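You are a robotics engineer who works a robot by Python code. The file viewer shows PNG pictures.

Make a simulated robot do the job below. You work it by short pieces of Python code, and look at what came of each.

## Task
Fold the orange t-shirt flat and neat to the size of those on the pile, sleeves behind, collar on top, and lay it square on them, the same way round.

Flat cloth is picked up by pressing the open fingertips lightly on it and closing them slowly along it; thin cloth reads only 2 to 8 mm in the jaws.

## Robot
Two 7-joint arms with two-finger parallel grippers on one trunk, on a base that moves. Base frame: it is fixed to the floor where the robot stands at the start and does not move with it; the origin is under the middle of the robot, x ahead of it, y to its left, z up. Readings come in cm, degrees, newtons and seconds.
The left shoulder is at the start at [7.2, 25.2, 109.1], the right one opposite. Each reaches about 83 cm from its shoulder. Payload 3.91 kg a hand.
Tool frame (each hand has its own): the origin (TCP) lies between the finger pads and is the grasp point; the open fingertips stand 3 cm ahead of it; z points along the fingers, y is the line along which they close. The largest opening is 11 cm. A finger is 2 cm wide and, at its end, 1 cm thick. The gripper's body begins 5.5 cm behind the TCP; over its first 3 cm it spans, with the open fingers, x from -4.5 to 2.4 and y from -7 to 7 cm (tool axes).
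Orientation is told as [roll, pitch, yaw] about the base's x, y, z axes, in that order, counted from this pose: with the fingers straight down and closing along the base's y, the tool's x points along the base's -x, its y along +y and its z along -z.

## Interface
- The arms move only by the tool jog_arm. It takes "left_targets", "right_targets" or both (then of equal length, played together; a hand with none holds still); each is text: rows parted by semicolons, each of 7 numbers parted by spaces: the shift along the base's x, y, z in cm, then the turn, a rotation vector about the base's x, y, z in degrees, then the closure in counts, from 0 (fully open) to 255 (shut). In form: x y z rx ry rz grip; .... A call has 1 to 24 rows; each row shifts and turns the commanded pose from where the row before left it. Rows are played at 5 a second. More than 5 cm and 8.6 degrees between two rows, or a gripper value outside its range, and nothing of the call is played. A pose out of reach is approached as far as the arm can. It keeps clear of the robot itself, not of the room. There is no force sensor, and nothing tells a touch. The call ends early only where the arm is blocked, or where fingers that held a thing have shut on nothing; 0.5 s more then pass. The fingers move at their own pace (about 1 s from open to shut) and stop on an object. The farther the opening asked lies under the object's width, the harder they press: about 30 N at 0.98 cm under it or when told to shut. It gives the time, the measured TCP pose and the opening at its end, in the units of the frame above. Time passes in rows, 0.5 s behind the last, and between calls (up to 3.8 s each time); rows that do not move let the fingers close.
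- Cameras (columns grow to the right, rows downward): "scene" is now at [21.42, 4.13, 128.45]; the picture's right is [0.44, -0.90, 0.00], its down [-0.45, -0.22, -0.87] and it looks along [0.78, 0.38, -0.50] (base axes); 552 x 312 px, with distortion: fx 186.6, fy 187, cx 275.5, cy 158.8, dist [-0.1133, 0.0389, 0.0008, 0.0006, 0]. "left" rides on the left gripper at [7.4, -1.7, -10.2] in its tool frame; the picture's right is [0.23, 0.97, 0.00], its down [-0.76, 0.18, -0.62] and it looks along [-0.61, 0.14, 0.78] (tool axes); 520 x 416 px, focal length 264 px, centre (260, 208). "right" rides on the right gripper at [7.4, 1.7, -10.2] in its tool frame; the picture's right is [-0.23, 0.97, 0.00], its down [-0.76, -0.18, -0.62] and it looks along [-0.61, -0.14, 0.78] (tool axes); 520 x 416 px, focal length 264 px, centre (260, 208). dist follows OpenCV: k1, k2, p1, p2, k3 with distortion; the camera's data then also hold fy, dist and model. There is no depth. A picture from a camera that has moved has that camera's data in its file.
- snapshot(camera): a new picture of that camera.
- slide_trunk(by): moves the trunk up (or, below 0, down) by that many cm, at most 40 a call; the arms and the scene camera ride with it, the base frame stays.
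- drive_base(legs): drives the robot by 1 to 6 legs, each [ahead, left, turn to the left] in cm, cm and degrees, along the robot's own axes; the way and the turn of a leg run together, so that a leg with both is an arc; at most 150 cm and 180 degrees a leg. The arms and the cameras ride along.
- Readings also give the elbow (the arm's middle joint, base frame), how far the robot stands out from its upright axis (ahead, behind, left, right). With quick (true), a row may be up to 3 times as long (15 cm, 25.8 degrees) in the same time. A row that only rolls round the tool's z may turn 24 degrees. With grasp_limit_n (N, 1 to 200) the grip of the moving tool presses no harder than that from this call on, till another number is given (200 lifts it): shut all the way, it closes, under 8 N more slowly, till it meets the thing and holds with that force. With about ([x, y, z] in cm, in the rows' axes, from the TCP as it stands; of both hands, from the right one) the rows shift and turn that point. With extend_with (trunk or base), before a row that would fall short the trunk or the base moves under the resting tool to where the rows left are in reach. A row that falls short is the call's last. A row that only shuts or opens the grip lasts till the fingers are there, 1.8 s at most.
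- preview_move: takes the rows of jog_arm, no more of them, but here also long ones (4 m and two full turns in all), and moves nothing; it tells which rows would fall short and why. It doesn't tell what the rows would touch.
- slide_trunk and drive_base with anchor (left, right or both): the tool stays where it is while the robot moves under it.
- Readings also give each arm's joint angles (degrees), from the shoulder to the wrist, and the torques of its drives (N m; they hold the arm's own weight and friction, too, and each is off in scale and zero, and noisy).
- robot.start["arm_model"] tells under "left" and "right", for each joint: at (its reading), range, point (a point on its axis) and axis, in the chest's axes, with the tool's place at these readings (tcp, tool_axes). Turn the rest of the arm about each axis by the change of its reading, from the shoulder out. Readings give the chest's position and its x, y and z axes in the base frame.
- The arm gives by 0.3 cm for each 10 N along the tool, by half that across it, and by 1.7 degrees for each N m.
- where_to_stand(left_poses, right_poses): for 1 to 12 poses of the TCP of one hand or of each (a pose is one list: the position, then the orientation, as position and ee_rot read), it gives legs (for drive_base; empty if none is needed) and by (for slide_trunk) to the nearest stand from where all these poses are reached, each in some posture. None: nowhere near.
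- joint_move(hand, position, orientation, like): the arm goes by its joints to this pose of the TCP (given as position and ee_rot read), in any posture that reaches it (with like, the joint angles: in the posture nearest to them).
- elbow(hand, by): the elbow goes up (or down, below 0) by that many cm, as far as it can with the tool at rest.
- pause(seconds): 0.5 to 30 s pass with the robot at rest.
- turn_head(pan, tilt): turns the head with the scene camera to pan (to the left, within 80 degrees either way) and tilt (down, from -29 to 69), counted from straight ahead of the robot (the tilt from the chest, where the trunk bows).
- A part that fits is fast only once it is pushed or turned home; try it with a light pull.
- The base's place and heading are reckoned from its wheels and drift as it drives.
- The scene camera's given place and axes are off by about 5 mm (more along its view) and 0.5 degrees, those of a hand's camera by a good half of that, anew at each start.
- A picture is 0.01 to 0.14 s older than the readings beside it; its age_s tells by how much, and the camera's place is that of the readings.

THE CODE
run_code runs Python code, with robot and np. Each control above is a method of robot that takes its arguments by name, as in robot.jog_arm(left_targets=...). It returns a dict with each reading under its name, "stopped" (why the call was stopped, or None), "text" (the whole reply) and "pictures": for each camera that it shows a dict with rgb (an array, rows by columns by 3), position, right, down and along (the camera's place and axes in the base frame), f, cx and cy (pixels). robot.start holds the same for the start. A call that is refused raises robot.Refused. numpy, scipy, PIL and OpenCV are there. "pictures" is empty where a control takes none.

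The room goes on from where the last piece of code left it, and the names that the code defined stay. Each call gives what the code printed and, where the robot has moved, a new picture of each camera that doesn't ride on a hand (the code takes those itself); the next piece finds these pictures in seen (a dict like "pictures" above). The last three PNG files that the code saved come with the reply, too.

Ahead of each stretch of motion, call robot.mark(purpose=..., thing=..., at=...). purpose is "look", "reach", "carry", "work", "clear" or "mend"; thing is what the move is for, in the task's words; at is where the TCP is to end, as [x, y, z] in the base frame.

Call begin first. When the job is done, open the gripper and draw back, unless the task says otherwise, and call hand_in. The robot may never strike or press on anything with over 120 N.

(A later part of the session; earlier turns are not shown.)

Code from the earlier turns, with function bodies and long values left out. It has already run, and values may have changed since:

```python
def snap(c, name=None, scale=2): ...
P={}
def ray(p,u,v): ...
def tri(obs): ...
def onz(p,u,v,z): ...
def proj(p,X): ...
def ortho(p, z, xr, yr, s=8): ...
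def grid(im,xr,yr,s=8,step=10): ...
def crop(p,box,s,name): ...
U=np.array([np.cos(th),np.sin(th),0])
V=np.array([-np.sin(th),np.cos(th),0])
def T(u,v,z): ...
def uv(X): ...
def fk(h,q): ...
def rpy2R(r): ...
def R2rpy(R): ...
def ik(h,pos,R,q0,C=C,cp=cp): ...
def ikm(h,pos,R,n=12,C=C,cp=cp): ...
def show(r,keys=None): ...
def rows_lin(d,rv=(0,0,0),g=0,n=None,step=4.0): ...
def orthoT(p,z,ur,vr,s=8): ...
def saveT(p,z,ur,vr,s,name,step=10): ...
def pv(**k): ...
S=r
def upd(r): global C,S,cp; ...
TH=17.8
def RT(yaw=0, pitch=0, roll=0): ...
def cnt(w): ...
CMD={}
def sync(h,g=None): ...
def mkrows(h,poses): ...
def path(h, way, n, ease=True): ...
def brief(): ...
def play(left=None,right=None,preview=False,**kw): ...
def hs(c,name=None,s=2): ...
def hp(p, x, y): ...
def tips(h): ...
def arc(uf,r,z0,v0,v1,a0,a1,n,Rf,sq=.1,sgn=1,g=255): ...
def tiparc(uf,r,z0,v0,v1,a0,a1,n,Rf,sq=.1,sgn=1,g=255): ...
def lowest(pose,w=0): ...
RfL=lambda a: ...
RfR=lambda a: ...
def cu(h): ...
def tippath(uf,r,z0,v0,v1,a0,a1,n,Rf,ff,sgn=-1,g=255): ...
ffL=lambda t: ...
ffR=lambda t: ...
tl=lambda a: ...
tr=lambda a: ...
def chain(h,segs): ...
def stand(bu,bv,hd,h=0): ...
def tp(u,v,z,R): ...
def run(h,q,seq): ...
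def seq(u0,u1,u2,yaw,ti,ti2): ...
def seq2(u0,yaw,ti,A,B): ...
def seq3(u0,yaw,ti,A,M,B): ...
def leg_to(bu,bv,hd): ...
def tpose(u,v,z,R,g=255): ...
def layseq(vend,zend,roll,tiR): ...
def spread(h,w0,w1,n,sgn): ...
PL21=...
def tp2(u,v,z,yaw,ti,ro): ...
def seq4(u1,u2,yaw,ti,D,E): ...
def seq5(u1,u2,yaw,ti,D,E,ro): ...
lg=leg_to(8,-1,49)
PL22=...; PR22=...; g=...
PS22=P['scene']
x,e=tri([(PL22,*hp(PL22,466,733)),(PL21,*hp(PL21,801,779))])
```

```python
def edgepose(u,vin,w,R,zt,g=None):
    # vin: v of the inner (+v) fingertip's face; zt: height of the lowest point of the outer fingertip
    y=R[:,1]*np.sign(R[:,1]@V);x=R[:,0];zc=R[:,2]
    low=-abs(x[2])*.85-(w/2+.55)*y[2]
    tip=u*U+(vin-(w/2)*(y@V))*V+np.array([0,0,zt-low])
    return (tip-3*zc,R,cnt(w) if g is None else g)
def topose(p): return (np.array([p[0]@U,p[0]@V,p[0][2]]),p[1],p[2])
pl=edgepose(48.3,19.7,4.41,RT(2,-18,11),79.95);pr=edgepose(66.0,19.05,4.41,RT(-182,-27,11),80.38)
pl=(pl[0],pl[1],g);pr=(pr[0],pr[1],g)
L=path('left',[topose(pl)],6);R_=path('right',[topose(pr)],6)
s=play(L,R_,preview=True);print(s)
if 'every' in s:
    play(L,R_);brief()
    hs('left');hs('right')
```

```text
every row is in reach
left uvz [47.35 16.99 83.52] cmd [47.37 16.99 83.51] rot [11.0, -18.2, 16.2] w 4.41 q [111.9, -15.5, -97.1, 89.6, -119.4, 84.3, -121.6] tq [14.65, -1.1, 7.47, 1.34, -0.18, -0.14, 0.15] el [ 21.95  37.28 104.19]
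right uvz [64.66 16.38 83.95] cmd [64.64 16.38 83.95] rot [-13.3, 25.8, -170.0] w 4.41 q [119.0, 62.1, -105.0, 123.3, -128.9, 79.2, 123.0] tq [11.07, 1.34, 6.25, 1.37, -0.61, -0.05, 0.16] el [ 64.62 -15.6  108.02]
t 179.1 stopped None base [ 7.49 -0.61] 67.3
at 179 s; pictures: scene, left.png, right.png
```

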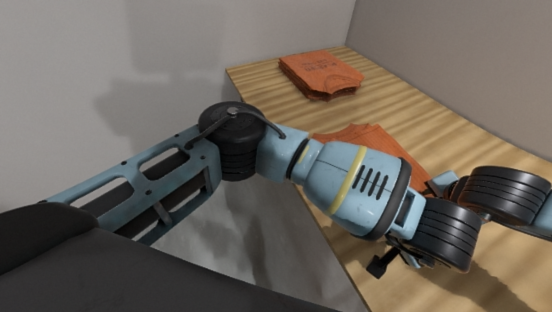

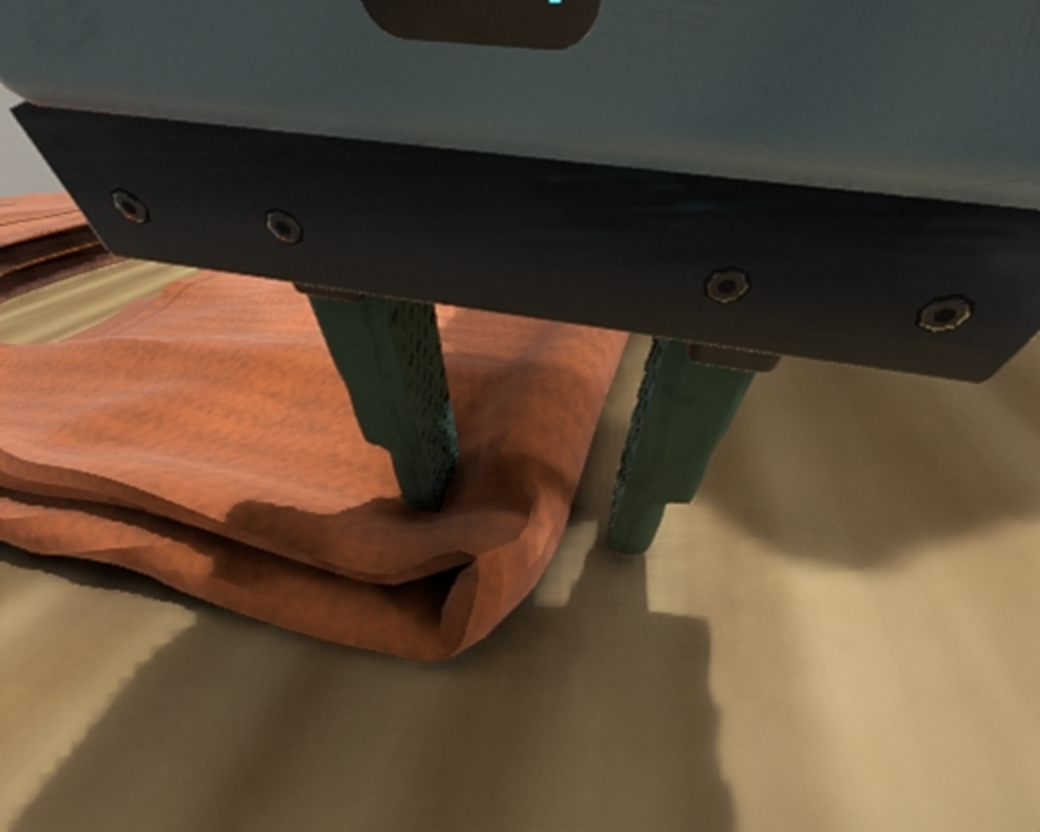

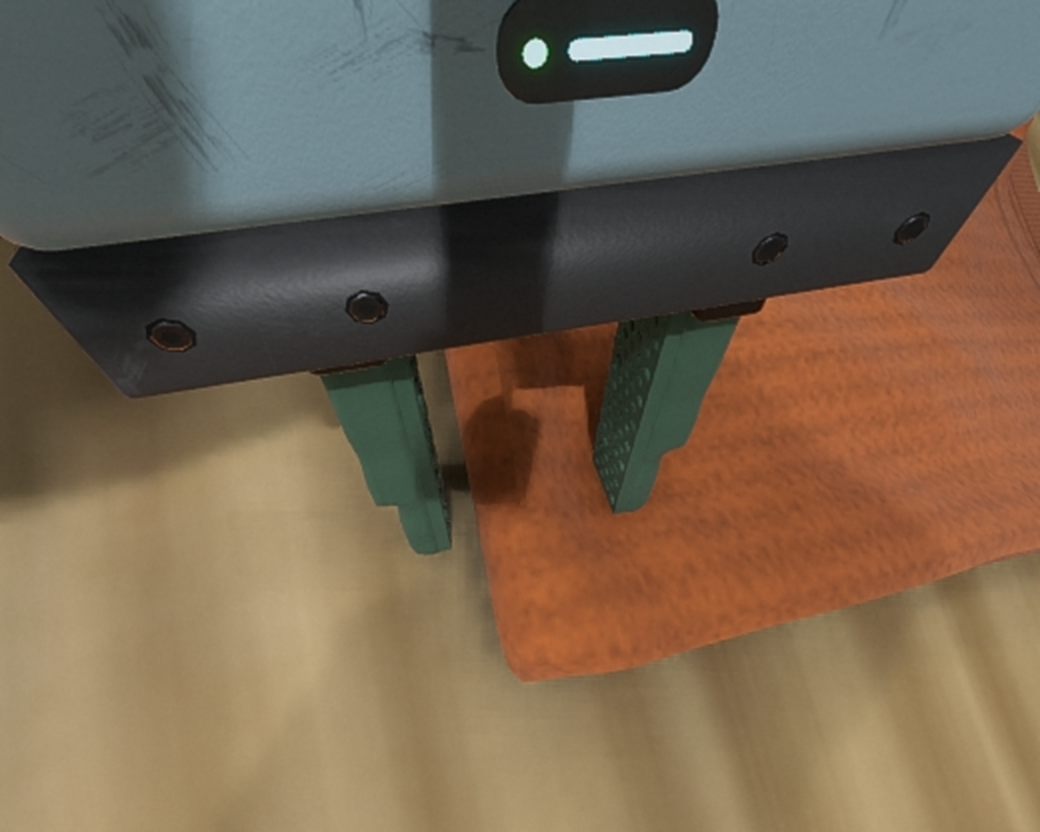

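```python
robot.mark(purpose='carry',thing='folded orange t-shirt',at=list(T(47.4,18,83.3)))
ws=np.linspace(4.41,0,12)[1:]
def rollw(w): return np.interp(w,[1.4,2.5,4.41],[19,15.5,11])
L=[edgepose(48.3,19.7,max(w,1.4),RT(2,-18,rollw(w)),79.87,cnt(w)) for w in ws]
R_=[edgepose(66.0,19.05,max(w,1.4),RT(-182,-27,rollw(w)),80.28,cnt(w)) for w in ws]
L=L[:8]+[(L[-1][0],L[-1][1],255)];R_=R_[:8]+[(R_[-1][0],R_[-1][1],255)]
s=play(L,R_,preview=True);print(s)
if 'every' in s:
    play(L,R_);brief()
    hs('left');hs('right')
```

```text
every row is in reach
left uvz [47.28 17.97 83.52] cmd [47.37 18.11 83.22] rot [19.3, -18.0, 13.7] w 0.72 q [109.3, -17.1, -96.5, 88.8, -126.1, 92.0, -123.6] tq [12.13, -1.9, 5.58, 0.8, 0.27, -0.22, 0.08] el [ 22.24  36.24 102.89]
right uvz [64.62 17.62 83.87] cmd [64.64 17.52 83.59] rot [-22.4, 25.1, -174.0] w 0.78 q [116.6, 63.8, -104.0, 124.6, -135.5, 73.3, 127.9] tq [8.06, 0.8, 4.33, 1.38, 0.12, -0.07, 0.12] el [ 64.4  -16.58 107.3 ]
t 181.8 stopped None base [ 7.49 -0.61] 67.3
at 182 s; pictures: scene, left.png, right.png
```

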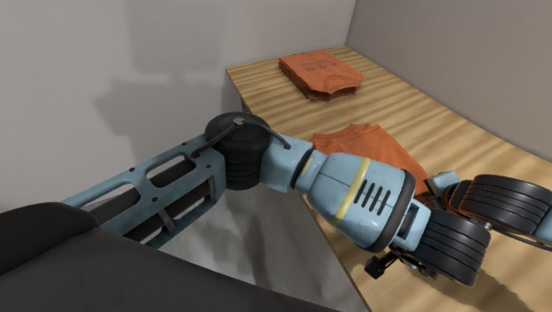

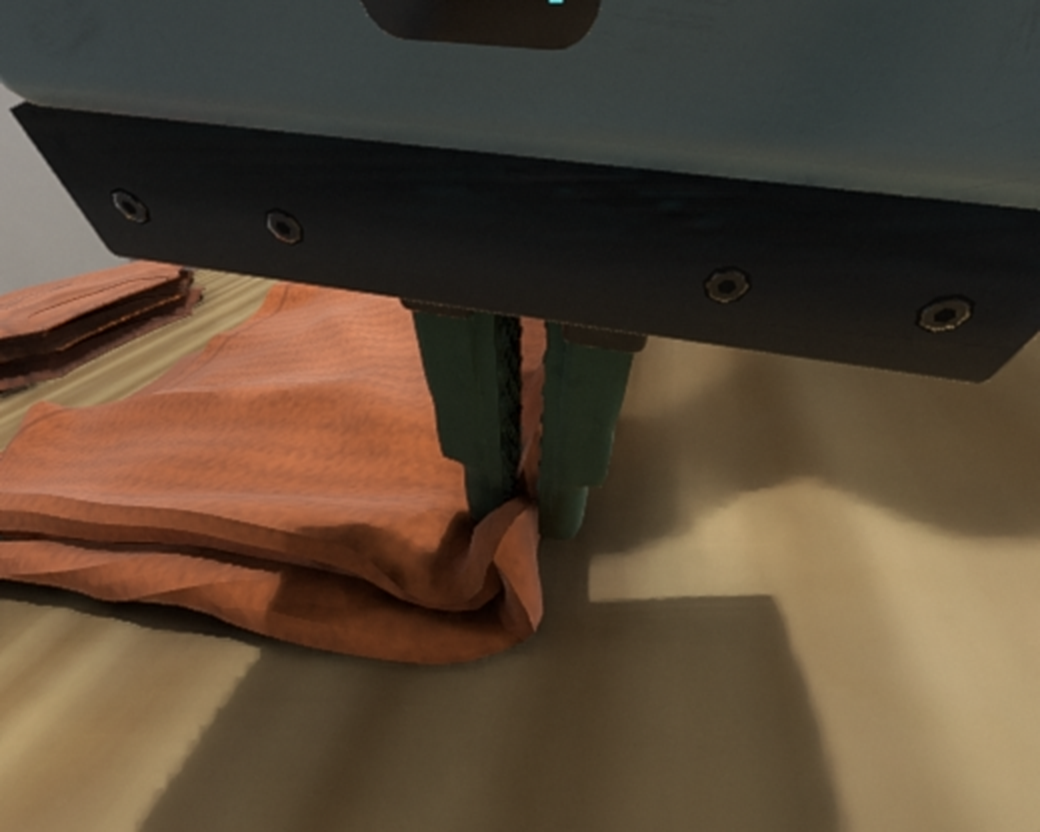

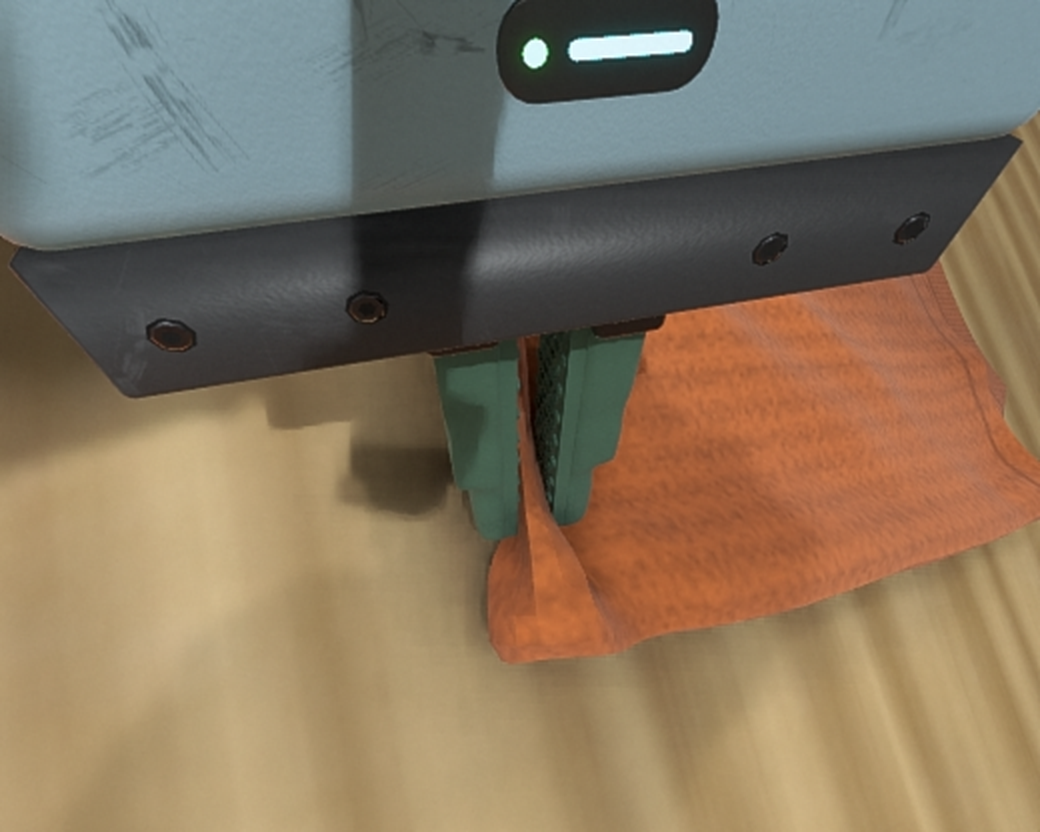

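```python
robot.mark(purpose='carry',thing='folded orange t-shirt',at=list(T(48,21,95)))
L=path('left',[tpose(48.4,20,83.5,RT(2,-18,16)),tpose(48.9,22,93,RT(3,-19,5))],8)
R_=path('right',[tpose(66.1,19.4,83.9,RT(-182,-27,16)),tpose(66.6,21.6,93.4,RT(-181,-28,5))],8)
s=play(L,R_,preview=True);print(s)
if 'every' in s:
    play(L,R_);brief()
    hs('left');hs('right');hs('scene')
```

```text
every row is in reach
left uvz [47.9  21.77 95.77] cmd [47.92 21.75 95.83] rot [4.2, -19.2, 19.3] w 0.69 q [115.6, -8.4, -78.0, 91.8, -112.0, 93.5, -130.8] tq [17.41, -1.08, 8.72, 0.86, -0.18, -0.4, 0.1] el [ 19.92  41.08 107.1 ]
right uvz [65.18 21.36 96.06] cmd [65.19 21.37 96.04] rot [-6.2, 27.7, -166.2] w 0.75 q [131.3, 51.8, -97.1, 113.8, -111.0, 94.5, 112.9] tq [13.88, -0.01, 7.28, -0.36, -0.62, 0.23, 0.1] el [ 64.61  -9.82 113.1 ]
t 184.0 stopped None base [ 7.49 -0.61] 67.3
at 186 s; pictures: scene, left.png, right.png, scene.png
```

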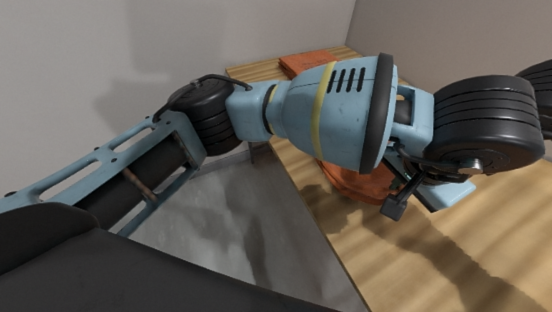

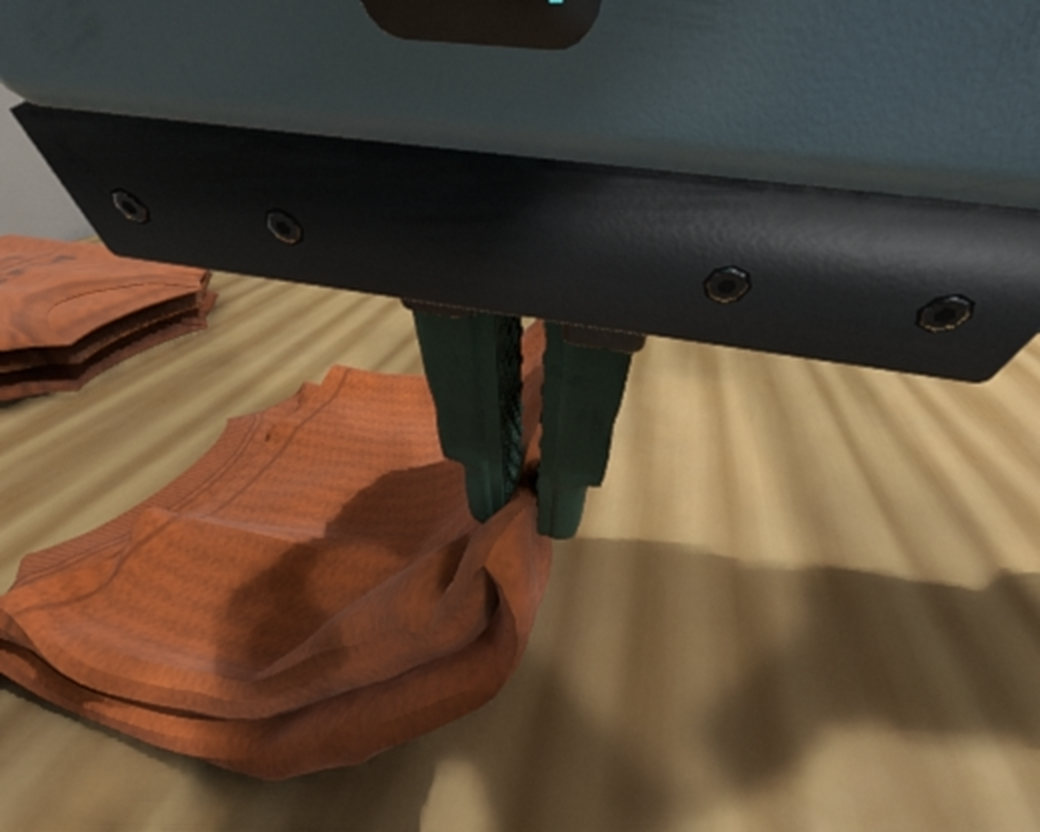

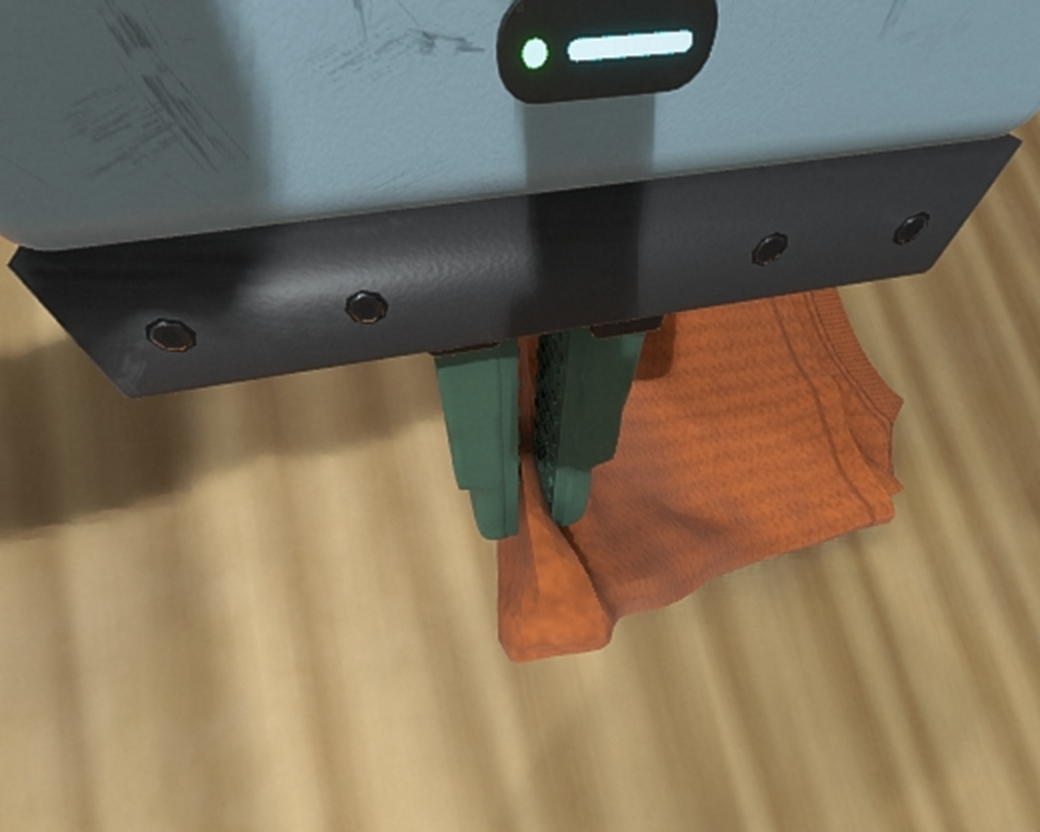

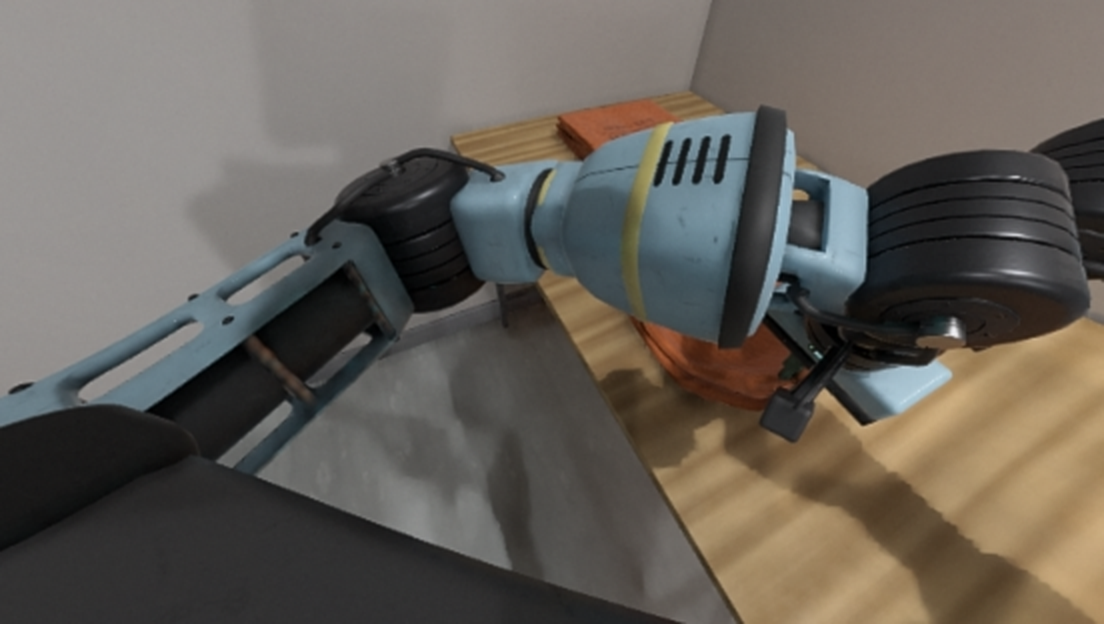

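```python
def hangseq(vh,du,roL,roR,zh=119.5):
    L=path('left',[tpose(50.3,20,105,RT(5,-20,roL*.35)),tpose(48.3+du,vh,zh,RT(8,-22,roL))],16)
    R_=path('right',[tpose(68.0,19.8,105.4,RT(-180,-30,roR*.3)),tpose(66.0+du,vh,zh+.4,RT(-180,-32,roR))],16)
    return L,R_
for vh,du,roL,roR in [(10,5,-38,0),(12,5,-35,0),(14,5,-30,0),(14,4,-30,5),(16,5,-25,0)]:
    L,R_=hangseq(vh,du,roL,roR)
    sv={h:dict(CMD[h]) for h in CMD}
    for h,ps in(('left',L),('right',R_)): CMD[h]=dict(p=ps[-1][0],R=ps[-1][1],g=255)
    L2=path('left',[tpose(58.3,18,109.5,RT(10,-22,-28))],7);R2=path('right',[tpose(76,18,109.9,RT(-180,-32,-3))],7)
    CMD.update(sv)
    print(vh,du,roL,roR,play(L+L2,R_+R2,preview=True)[:260])
```

```text
10 5 -38 0 left hand would fall short: row 13, 15, 16, 17, 18, 19, 20, 21, 22, 23 (row 13: the arm would meet the robot's body; short by 0.7 cm and 1.0 degrees; no clear posture reaches the last pose from here; it does with the base 0.0 cm ahead and -10.0 to the left; wi
12 5 -35 0 left hand would fall short: row 14, 15, 16, 18, 19, 20, 21, 22, 23 (row 14: the arm would meet the robot's body; short by 0.7 cm and 1.0 degrees; no clear posture reaches the last pose from here; it does with the base 0.0 cm ahead and -10.0 to the left; with e
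14 5 -30 0 left hand would fall short: row 14, 15, 16, 19, 20, 21, 22, 23 (row 14: the arm would meet the robot's body; short by 0.7 cm and 1.0 degrees; no clear posture reaches the last pose from here; it does with the base 0.0 cm ahead and -10.0 to the left; with exten
14 4 -30 5 left hand would fall short: row 15, 16, 18, 20, 21, 22, 23 (row 15: the arm would meet the robot's body; short by 0.6 cm and 1.0 degrees; no clear posture reaches the last pose from here; it does with the base 0.0 cm ahead and -10.0 to the left; with extend_wi
16 5 -25 0 left hand would fall short: row 14, 15, 16, 17, 18, 20, 21, 22, 23 (row 14: the arm would meet the robot's body; short by 0.8 cm and 1.0 degrees; no clear posture reaches the last pose from here; it does with the base 0.0 cm ahead and -10.0 to the left; with e
at 189 s; pictures: scene
```

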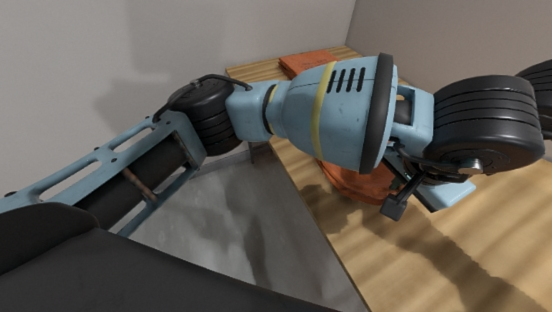

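```python
def pvpts(pts,n=None):
    # pts: list of (u_near,v,z,rollL,rollR,tiltL,tiltR)
    L=[];R_=[]
    for u,v,z,rl,rr,tl_,tr_ in pts:
        L.append(tp(u,v,z,RT(8,tl_,rl))+(255,));R_.append(tp(u+17.7,v,z+.4,RT(-180,tr_,rr))+(255,))
    return play(L,R_,preview=True)
for u,z in [(48,119.5),(52,119.5),(54,109),(58,109),(58,104),(58,88)]:
    for rl in ([-35,-15] if z>90 else [-5]):
        out=[]
        for v in range(14,44,3):
            s=pvpts([(49,26,102,rl/2,0,-20,-30),(u,v,z,rl,0,-22,-32)])
            out.append(f"{v}:"+('ok' if 'every' in s else ('L' if 'left' in s[:5] else '')+('R' if 'right hand' in s else '')))
        print(u,z,rl,' '.join(out))
```

```text
48 119.5 -35 14:L 17:ok 20:ok 23:ok 26:ok 29:ok 32:ok 35:ok 38:ok 41:ok
48 119.5 -15 14:L 17:L 20:L 23:ok 26:ok 29:ok 32:ok 35:ok 38:ok 41:ok
52 119.5 -35 14:ok 17:ok 20:ok 23:ok 26:ok 29:ok 32:ok 35:ok 38:ok 41:LR
52 119.5 -15 14:L 17:L 20:L 23:ok 26:ok 29:ok 32:ok 35:ok 38:ok 41:LR
54 109 -35 14:ok 17:ok 20:ok 23:ok 26:ok 29:ok 32:ok 35:ok 38:ok 41:ok
54 109 -15 14:L 17:L 20:ok 23:ok 26:ok 29:ok 32:ok 35:ok 38:ok 41:ok
58 109 -35 14:L 17:L 20:L 23:ok 26:ok 29:ok 32:L 35:L 38:L 41:L
58 109 -15 14:L 17:L 20:L 23:L 26:L 29:L 32:L 35:L 38:L 41:L
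58 104 -35 14:L 17:ok 20:ok 23:ok 26:ok 29:ok 32:ok 35:ok 38:L 41:L
58 104 -15 14:L 17:L 20:L 23:L 26:ok 29:ok 32:ok 35:ok 38:ok 41:L
58 88 -5 14:L 17:L 20:L 23:ok 26:ok 29:ok 32:ok 35:ok 38:ok 41:ok
at 189 s; pictures: scene
```

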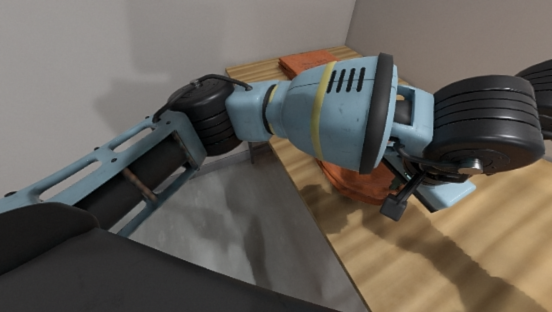

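```python
L=path('left',[tpose(49.5,22,103,RT(5,-20,-18)),tpose(52,16,119.5,RT(8,-22,-36))],16)
R_=path('right',[tpose(67.2,21.8,103.4,RT(-180,-30,0)),tpose(69.7,16,119.9,RT(-180,-32,0))],16)
sv={h:dict(CMD[h]) for h in CMD}
for h,ps in(('left',L),('right',R_)): CMD[h]=dict(p=ps[-1][0],R=ps[-1][1],g=255)
L2=path('left',[tpose(53.5,21,114,RT(9,-22,-35)),tpose(56.5,23,105.5,RT(10,-22,-32))],8);R2=path('right',[tpose(71.2,21,114.4,RT(-180,-32,-2)),tpose(74.2,23,105.9,RT(-180,-32,-5))],8)
CMD.update(sv)
s=play(L+L2,R_+R2,preview=True);print(s)
if 'every' in s:
    robot.mark(purpose='carry',thing='folded orange t-shirt',at=list(L[-1][0].round(1)))
    play(L,R_);brief()
    hs('left');hs('right');hs('scene')
```

```text
every row is in reach
left uvz [ 50.87  17.62 121.69] cmd [ 50.88  17.64 121.75] rot [-39.7, -12.7, 37.3] w 0.66 q [139.5, -10.2, -63.7, 62.9, -65.1, 80.3, -132.4] tq [17.35, 4.25, 7.49, -0.58, 0.28, -0.89, 0.13] el [ 18.96  38.75 121.  ]
right uvz [ 68.15  16.   122.4 ] cmd [ 68.11  16.   122.44] rot [0.0, 32.0, -162.3] w 0.75 q [161.2, 47.9, -94.5, 94.0, -94.6, 115.3, 86.4] tq [11.93, -3.65, 5.92, -2.22, -0.89, -0.04, 0.16] el [ 60.85 -11.68 125.09]
t 192.9 stopped None base [ 7.49 -0.61] 67.3
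at 195 s; pictures: scene, left.png, right.png, scene.png
```

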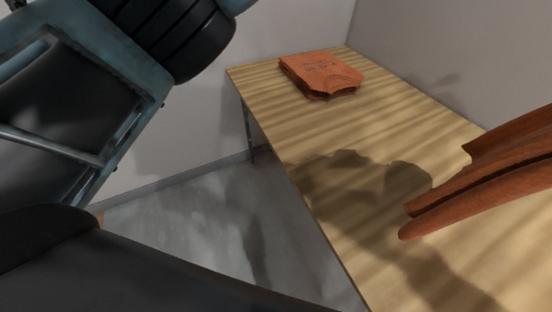

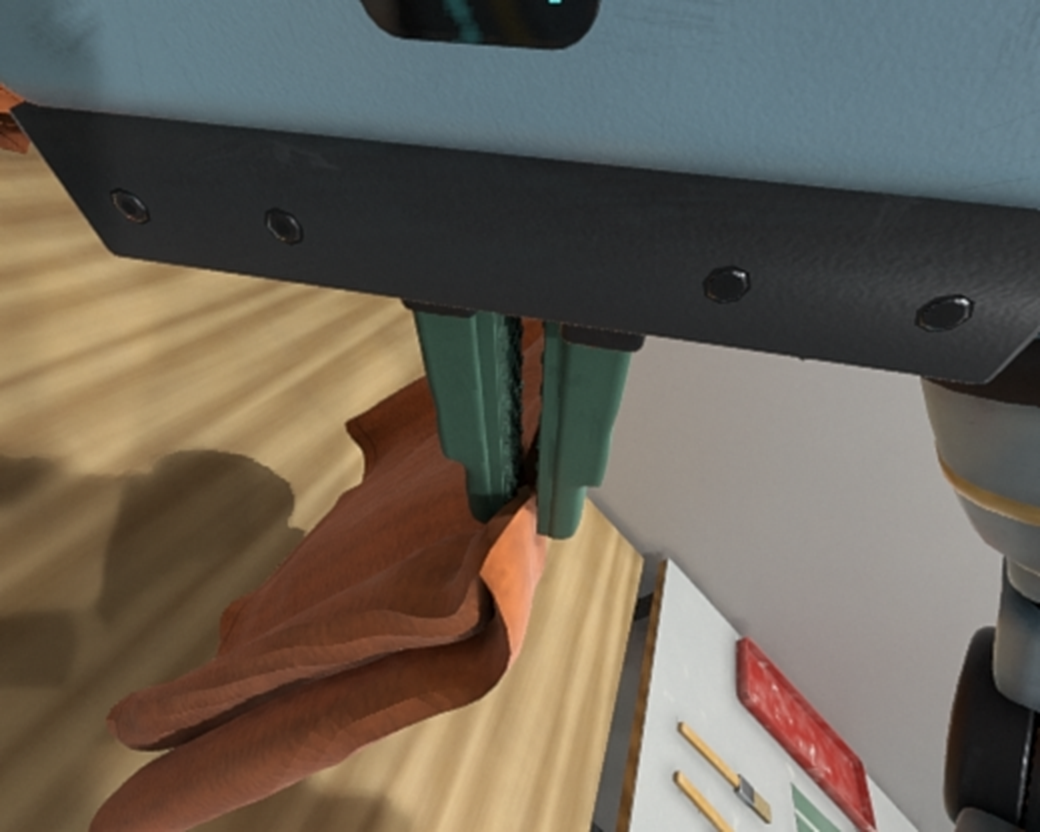

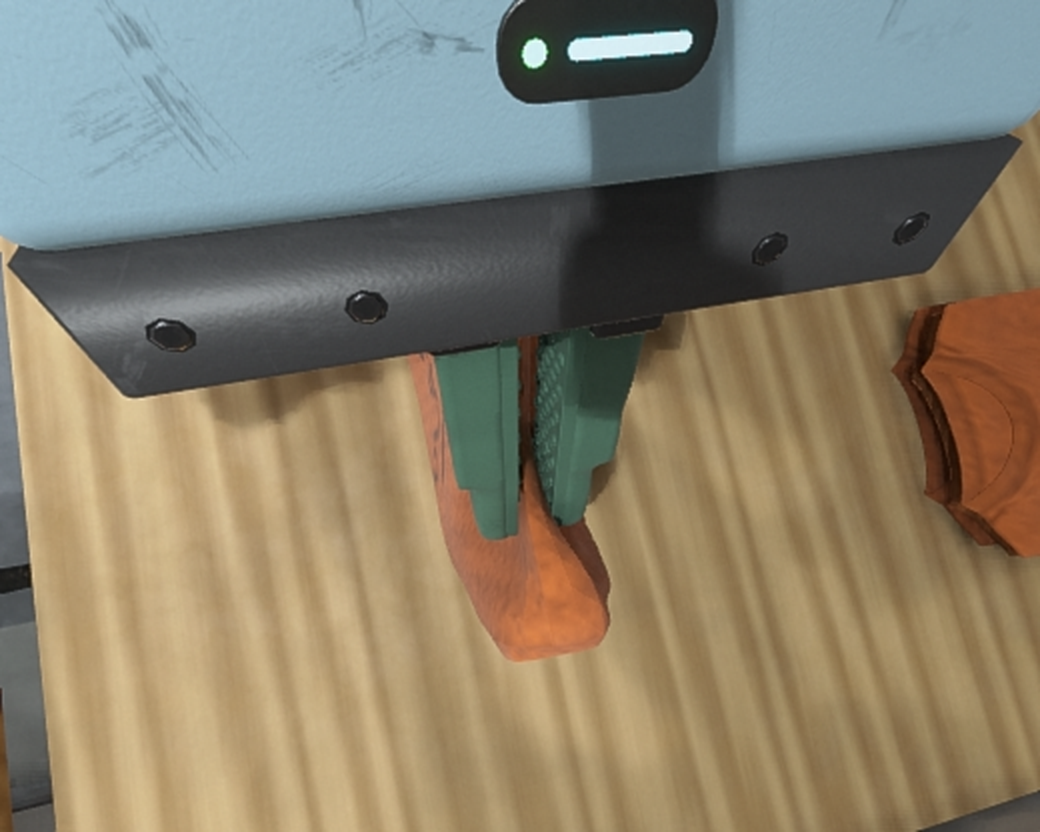

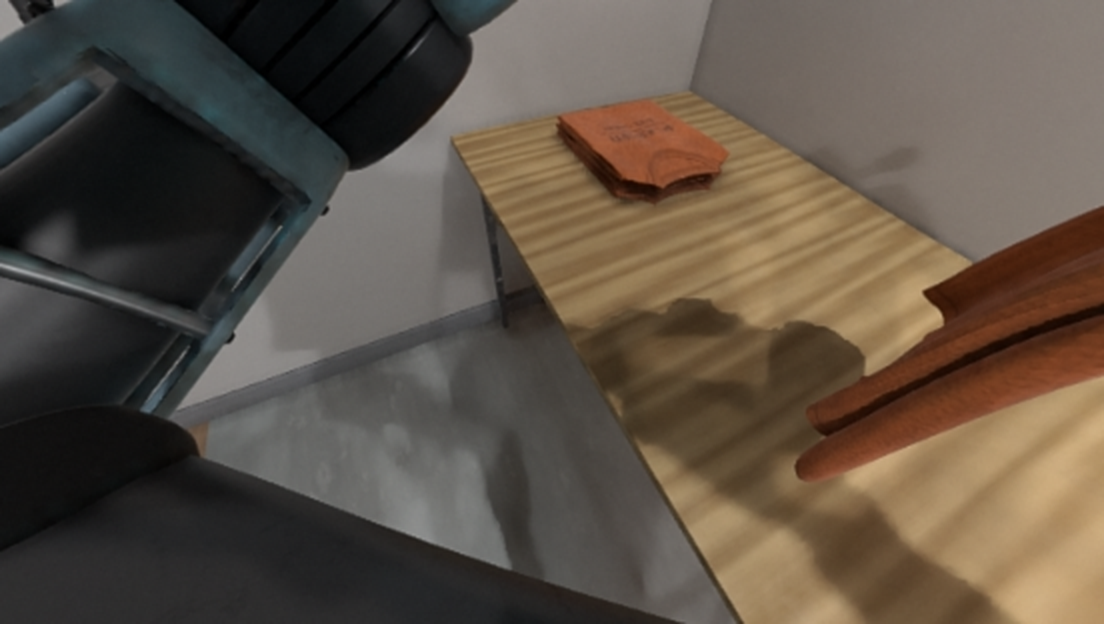

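```python
PL23=P['left'];PS23=P['scene']
for a,b in [((108,718),(806,412)),((347,424),(923,294)),((92,828),(797,470))]:
    x,e=tri([(PL23,*hp(PL23,*a)),(PS23,b[0]/2-.5,b[1]/2-.5)]);print(uv(x),e)
print([uv(onz(PS23,a/2,b/2,0)) for a,b in [(503,328),(300,388),(190,422)]])
```

```text
[49.57 19.03 90.26] [0.18, 0.18]
[74.16 23.3  92.88] [0.29, 0.29]
[46.63 15.17 86.7 ] [0.33, 0.33]
[array([ 40.45, 108.68,   0.  ]), array([-42.09, 115.33,   0.  ]), array([-82.62, 117.98,   0.  ])]
at 195 s; pictures: none, as the robot has not moved
```

```python
L2=path('left',[tpose(53.5,21,114,RT(9,-22,-35)),tpose(56.5,23,106,RT(10,-22,-32))],9);R2=path('right',[tpose(71.2,21,114.4,RT(-180,-32,-2)),tpose(74.2,23,106.4,RT(-180,-32,-5))],9)
s=play(L2,R2,preview=True);print(s)
if 'every' in s:
    robot.mark(purpose='carry',thing='folded orange t-shirt to the pile',at=list(T(64,56,108)))
    play(L2,R2);brief()
    hs('scene','s0.png')
    if not S['stopped']:
        b=uv(list(S['robot x, y, heading'][:2])+[0]);lg=leg_to(16.2,b[1]+33,S['robot x, y, heading'][2]-TH);print(lg)
        upd(robot.drive_base(legs=[lg]));sync('left');sync('right');brief()
        hs('scene');hs('right')
```

```text
every row is in reach
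left uvz [ 55.36  24.45 108.3 ] cmd [ 55.38  24.47 108.36] rot [-36.5, -12.7, 38.6] w 0.66 q [126.5, -8.5, -71.6, 60.5, -72.8, 75.6, -143.0] tq [20.34, 1.56, 7.63, 0.72, 0.33, -0.68, 0.17] el [ 19.73  40.82 113.69]
right uvz [ 72.66  23.26 108.89] cmd [ 72.61  23.22 108.93] rot [5.9, 31.7, -159.0] w 0.75 q [146.2, 42.2, -101.5, 88.3, -103.3, 102.6, 87.9] tq [15.68, -2.3, 6.51, -2.37, -0.69, 0.24, 0.12] el [ 62.5   -5.89 120.39]
t 197.5 stopped None base [ 7.49 -0.61] 67.3
[30.75, 14.81, 0.0]
left uvz [ 63.82  56.82 108.28] cmd [ 63.82  56.82 108.28] rot [-36.3, -12.8, 38.1] w 0.66 q [126.6, -8.4, -71.7, 60.8, -72.9, 75.6, -142.8] tq [20.21, 1.3, 7.69, 0.6, 0.44, -0.69, 0.13] el [ 28.2   73.49 113.8 ]
right uvz [ 81.16  55.55 108.91] cmd [ 81.16  55.55 108.91] rot [5.9, 31.7, -159.3] w 0.75 q [146.2, 42.2, -101.4, 88.3, -103.3, 102.7, 87.9] tq [15.77, -2.13, 6.74, -1.94, -0.79, 0.13, 0.1] el [ 70.76  26.44 120.4 ]
t 200.6 stopped None base [15.78 32.4 ] 67.3
at 201 s; pictures: scene, s0.png, scene.png, right.png
```

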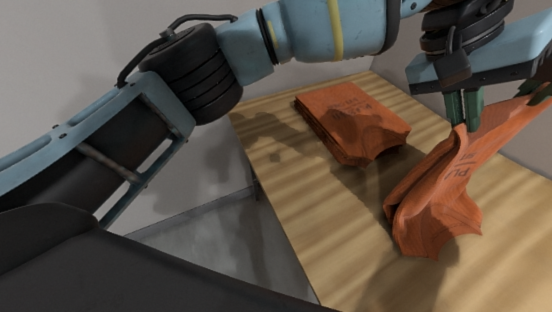

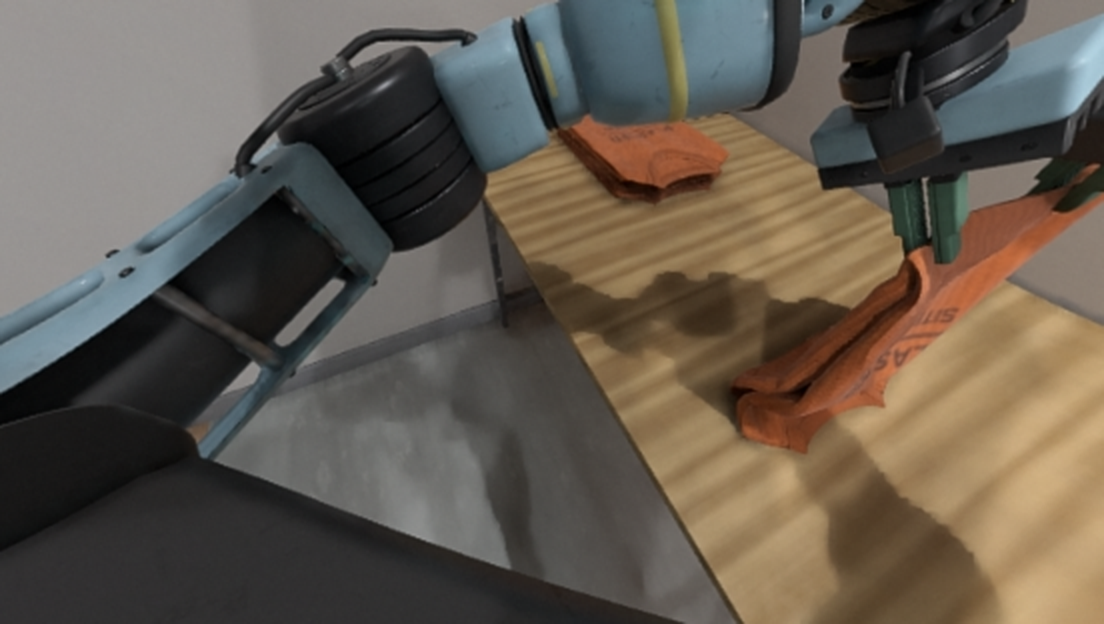

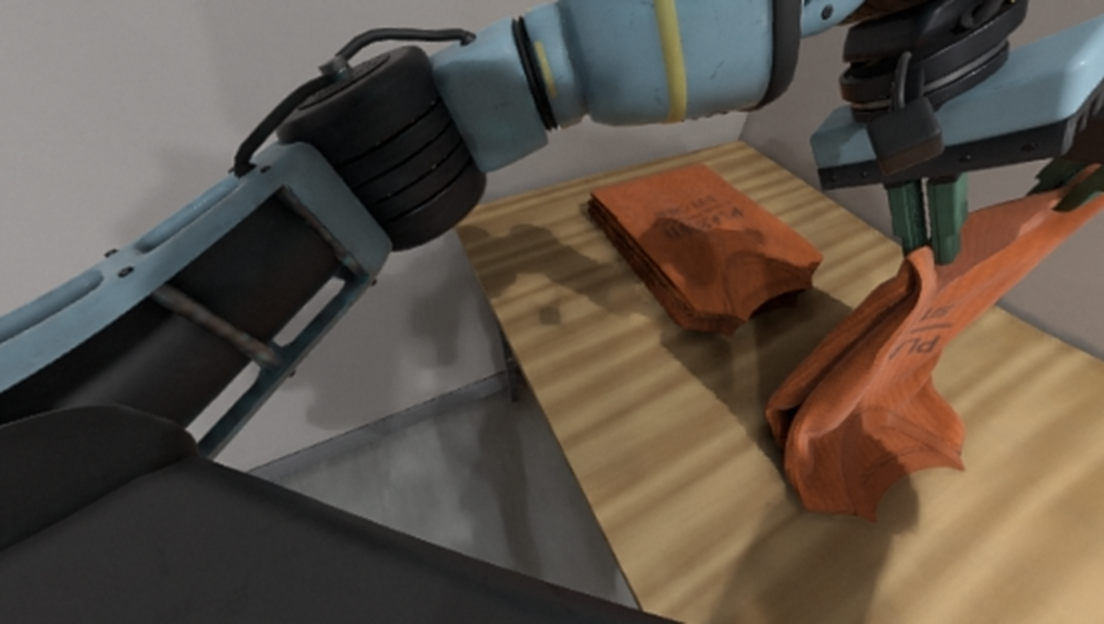

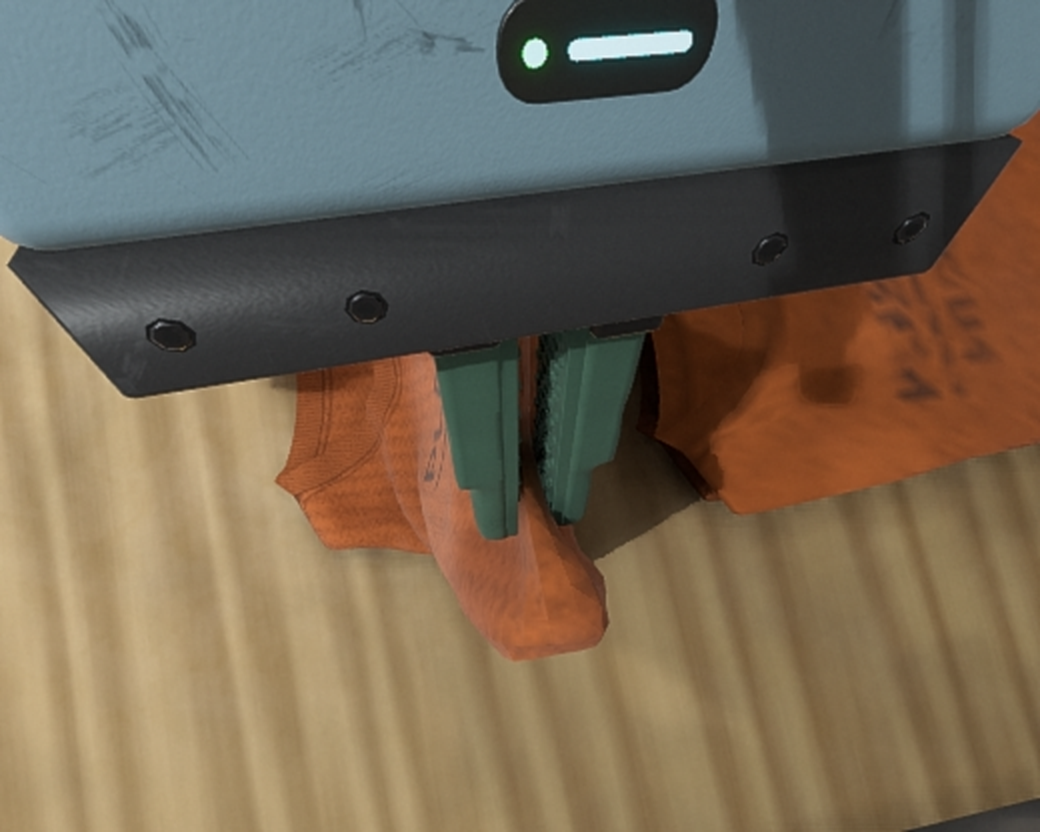

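```python
import inspect
brief()
hs('scene','s0.png'); hs('left','l0.png'); hs('right','r0.png')
```

```text
left uvz [ 63.82  56.82 108.28] cmd [ 63.82  56.82 108.28] rot [-36.3, -12.8, 38.1] w 0.66 q [126.6, -8.4, -71.7, 60.8, -72.9, 75.6, -142.8] tq [20.21, 1.3, 7.69, 0.6, 0.44, -0.69, 0.13] el [ 28.2   73.49 113.8 ]
right uvz [ 81.16  55.55 108.91] cmd [ 81.16  55.55 108.91] rot [5.9, 31.7, -159.3] w 0.75 q [146.2, 42.2, -101.4, 88.3, -103.3, 102.7, 87.9] tq [15.77, -2.13, 6.74, -1.94, -0.79, 0.13, 0.1] el [ 70.76  26.44 120.4 ]
t 200.6 stopped None base [15.78 32.4 ] 67.3
at 202 s; pictures: s0.png, l0.png, r0.png
```

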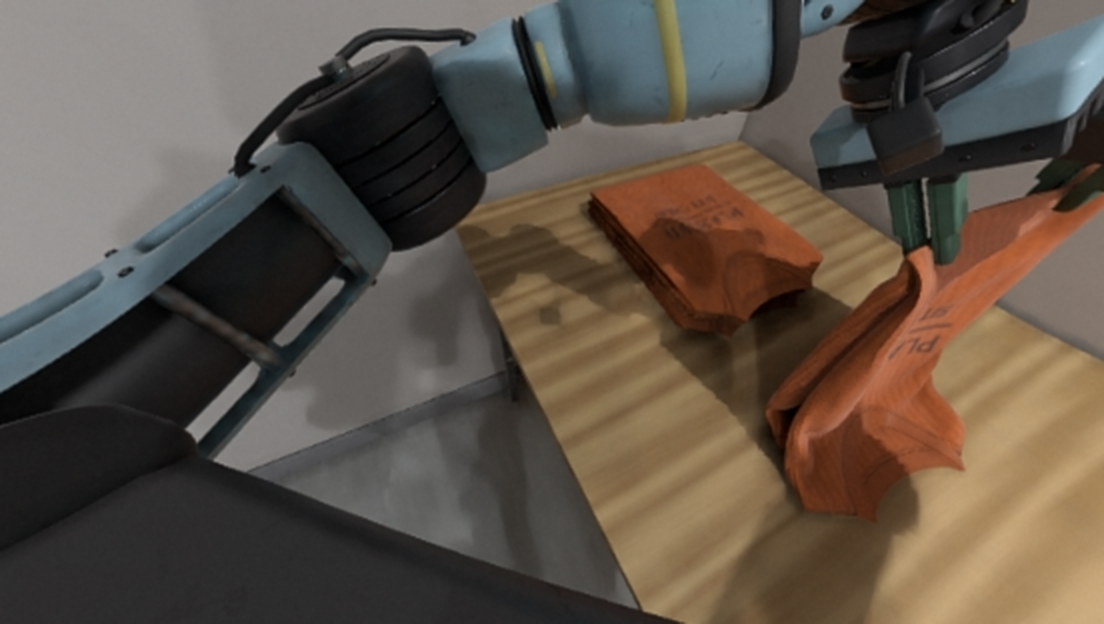

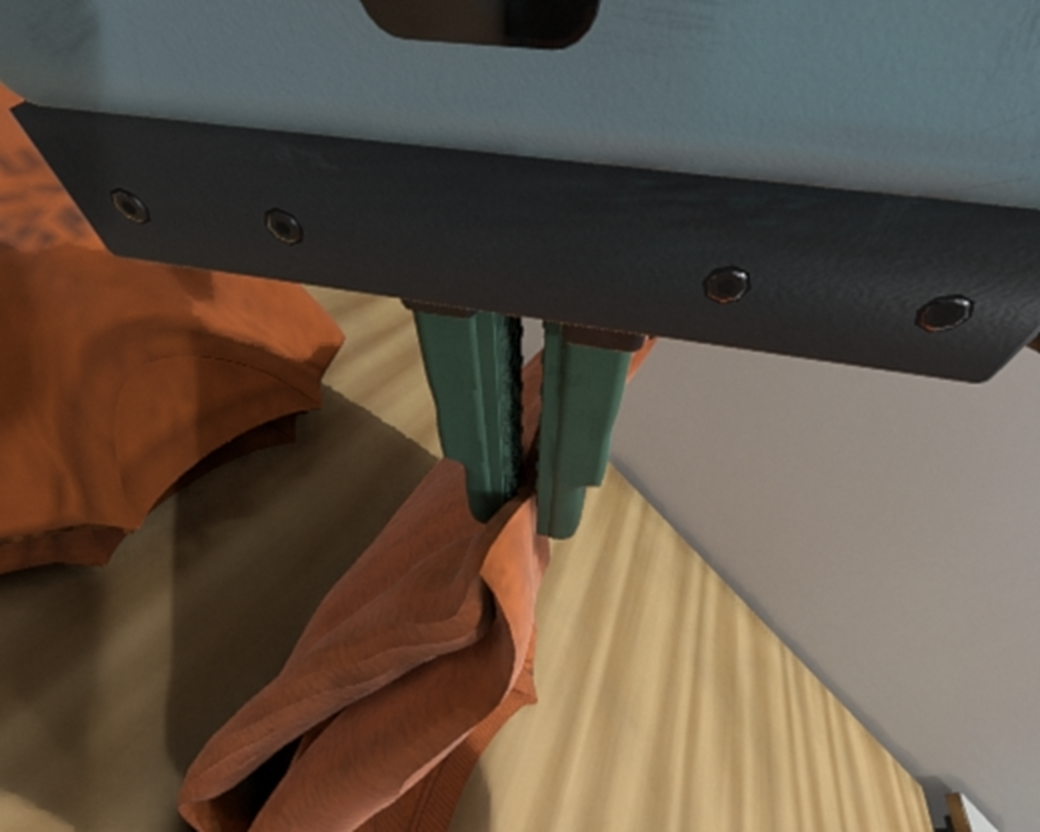

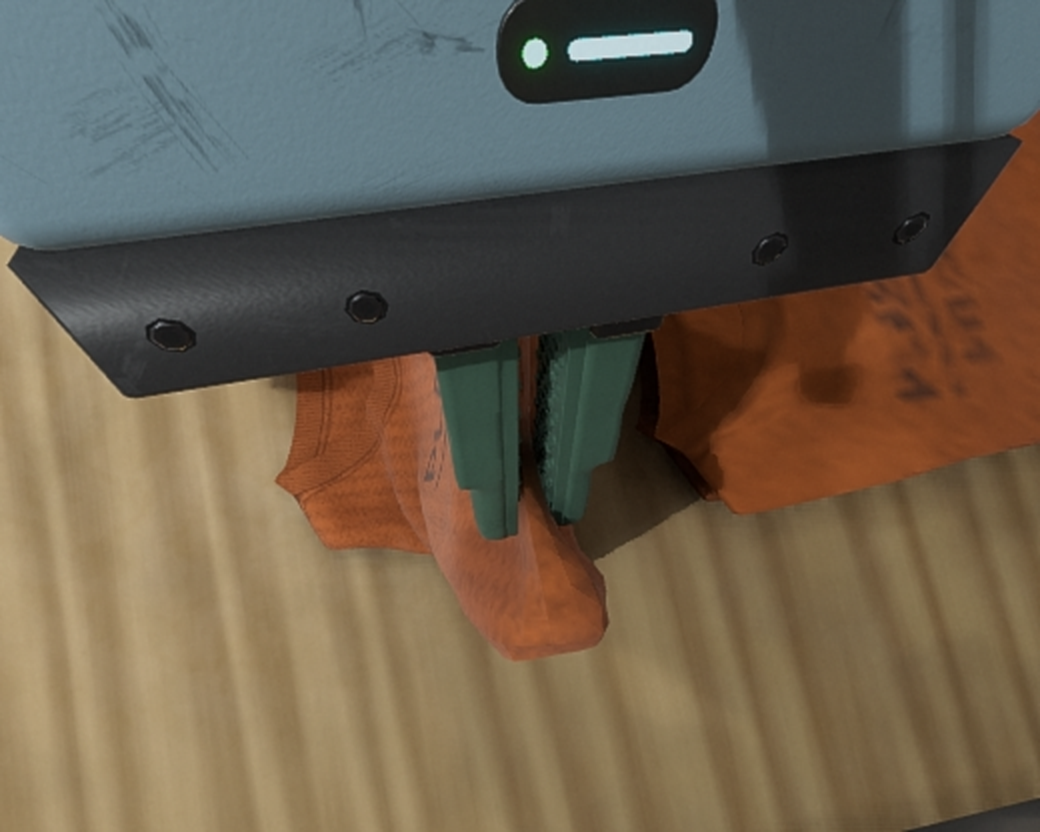

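```python
p=P['scene']
for nm,(x,y),z in [('near neck',(873,520),80.6),('far neck',(964,469),80.6),('near sh',(805,511),80.8),('far sh',(965,432),81),('pile near neck',(745,321),85.3),('pile far neck',(811,286),85.3),('pile fold near',(591,194),85.5),('pile fold far',(705,164),85.5),('pile far sh',(822,260),85.5)]:
    print(nm,uv(onz(p,x/2,y/2,z)))
crop(p,(280,60,520,280),5,'c.png')
```

```text
near neck [63.13 38.78 80.6 ]
far neck [78.42 37.49 80.6 ]
near sh [56.68 43.1  80.8 ]
far sh [83.1  40.16 81.  ]
pile near neck [65.28 65.12 85.3 ]
pile far neck [79.96 65.62 85.3 ]
pile fold near [ 60.43 100.25  85.5 ]
pile fold far [ 88.14 100.2   85.5 ]
pile far sh [86.44 68.8  85.5 ]
at 202 s; pictures: c.png
```

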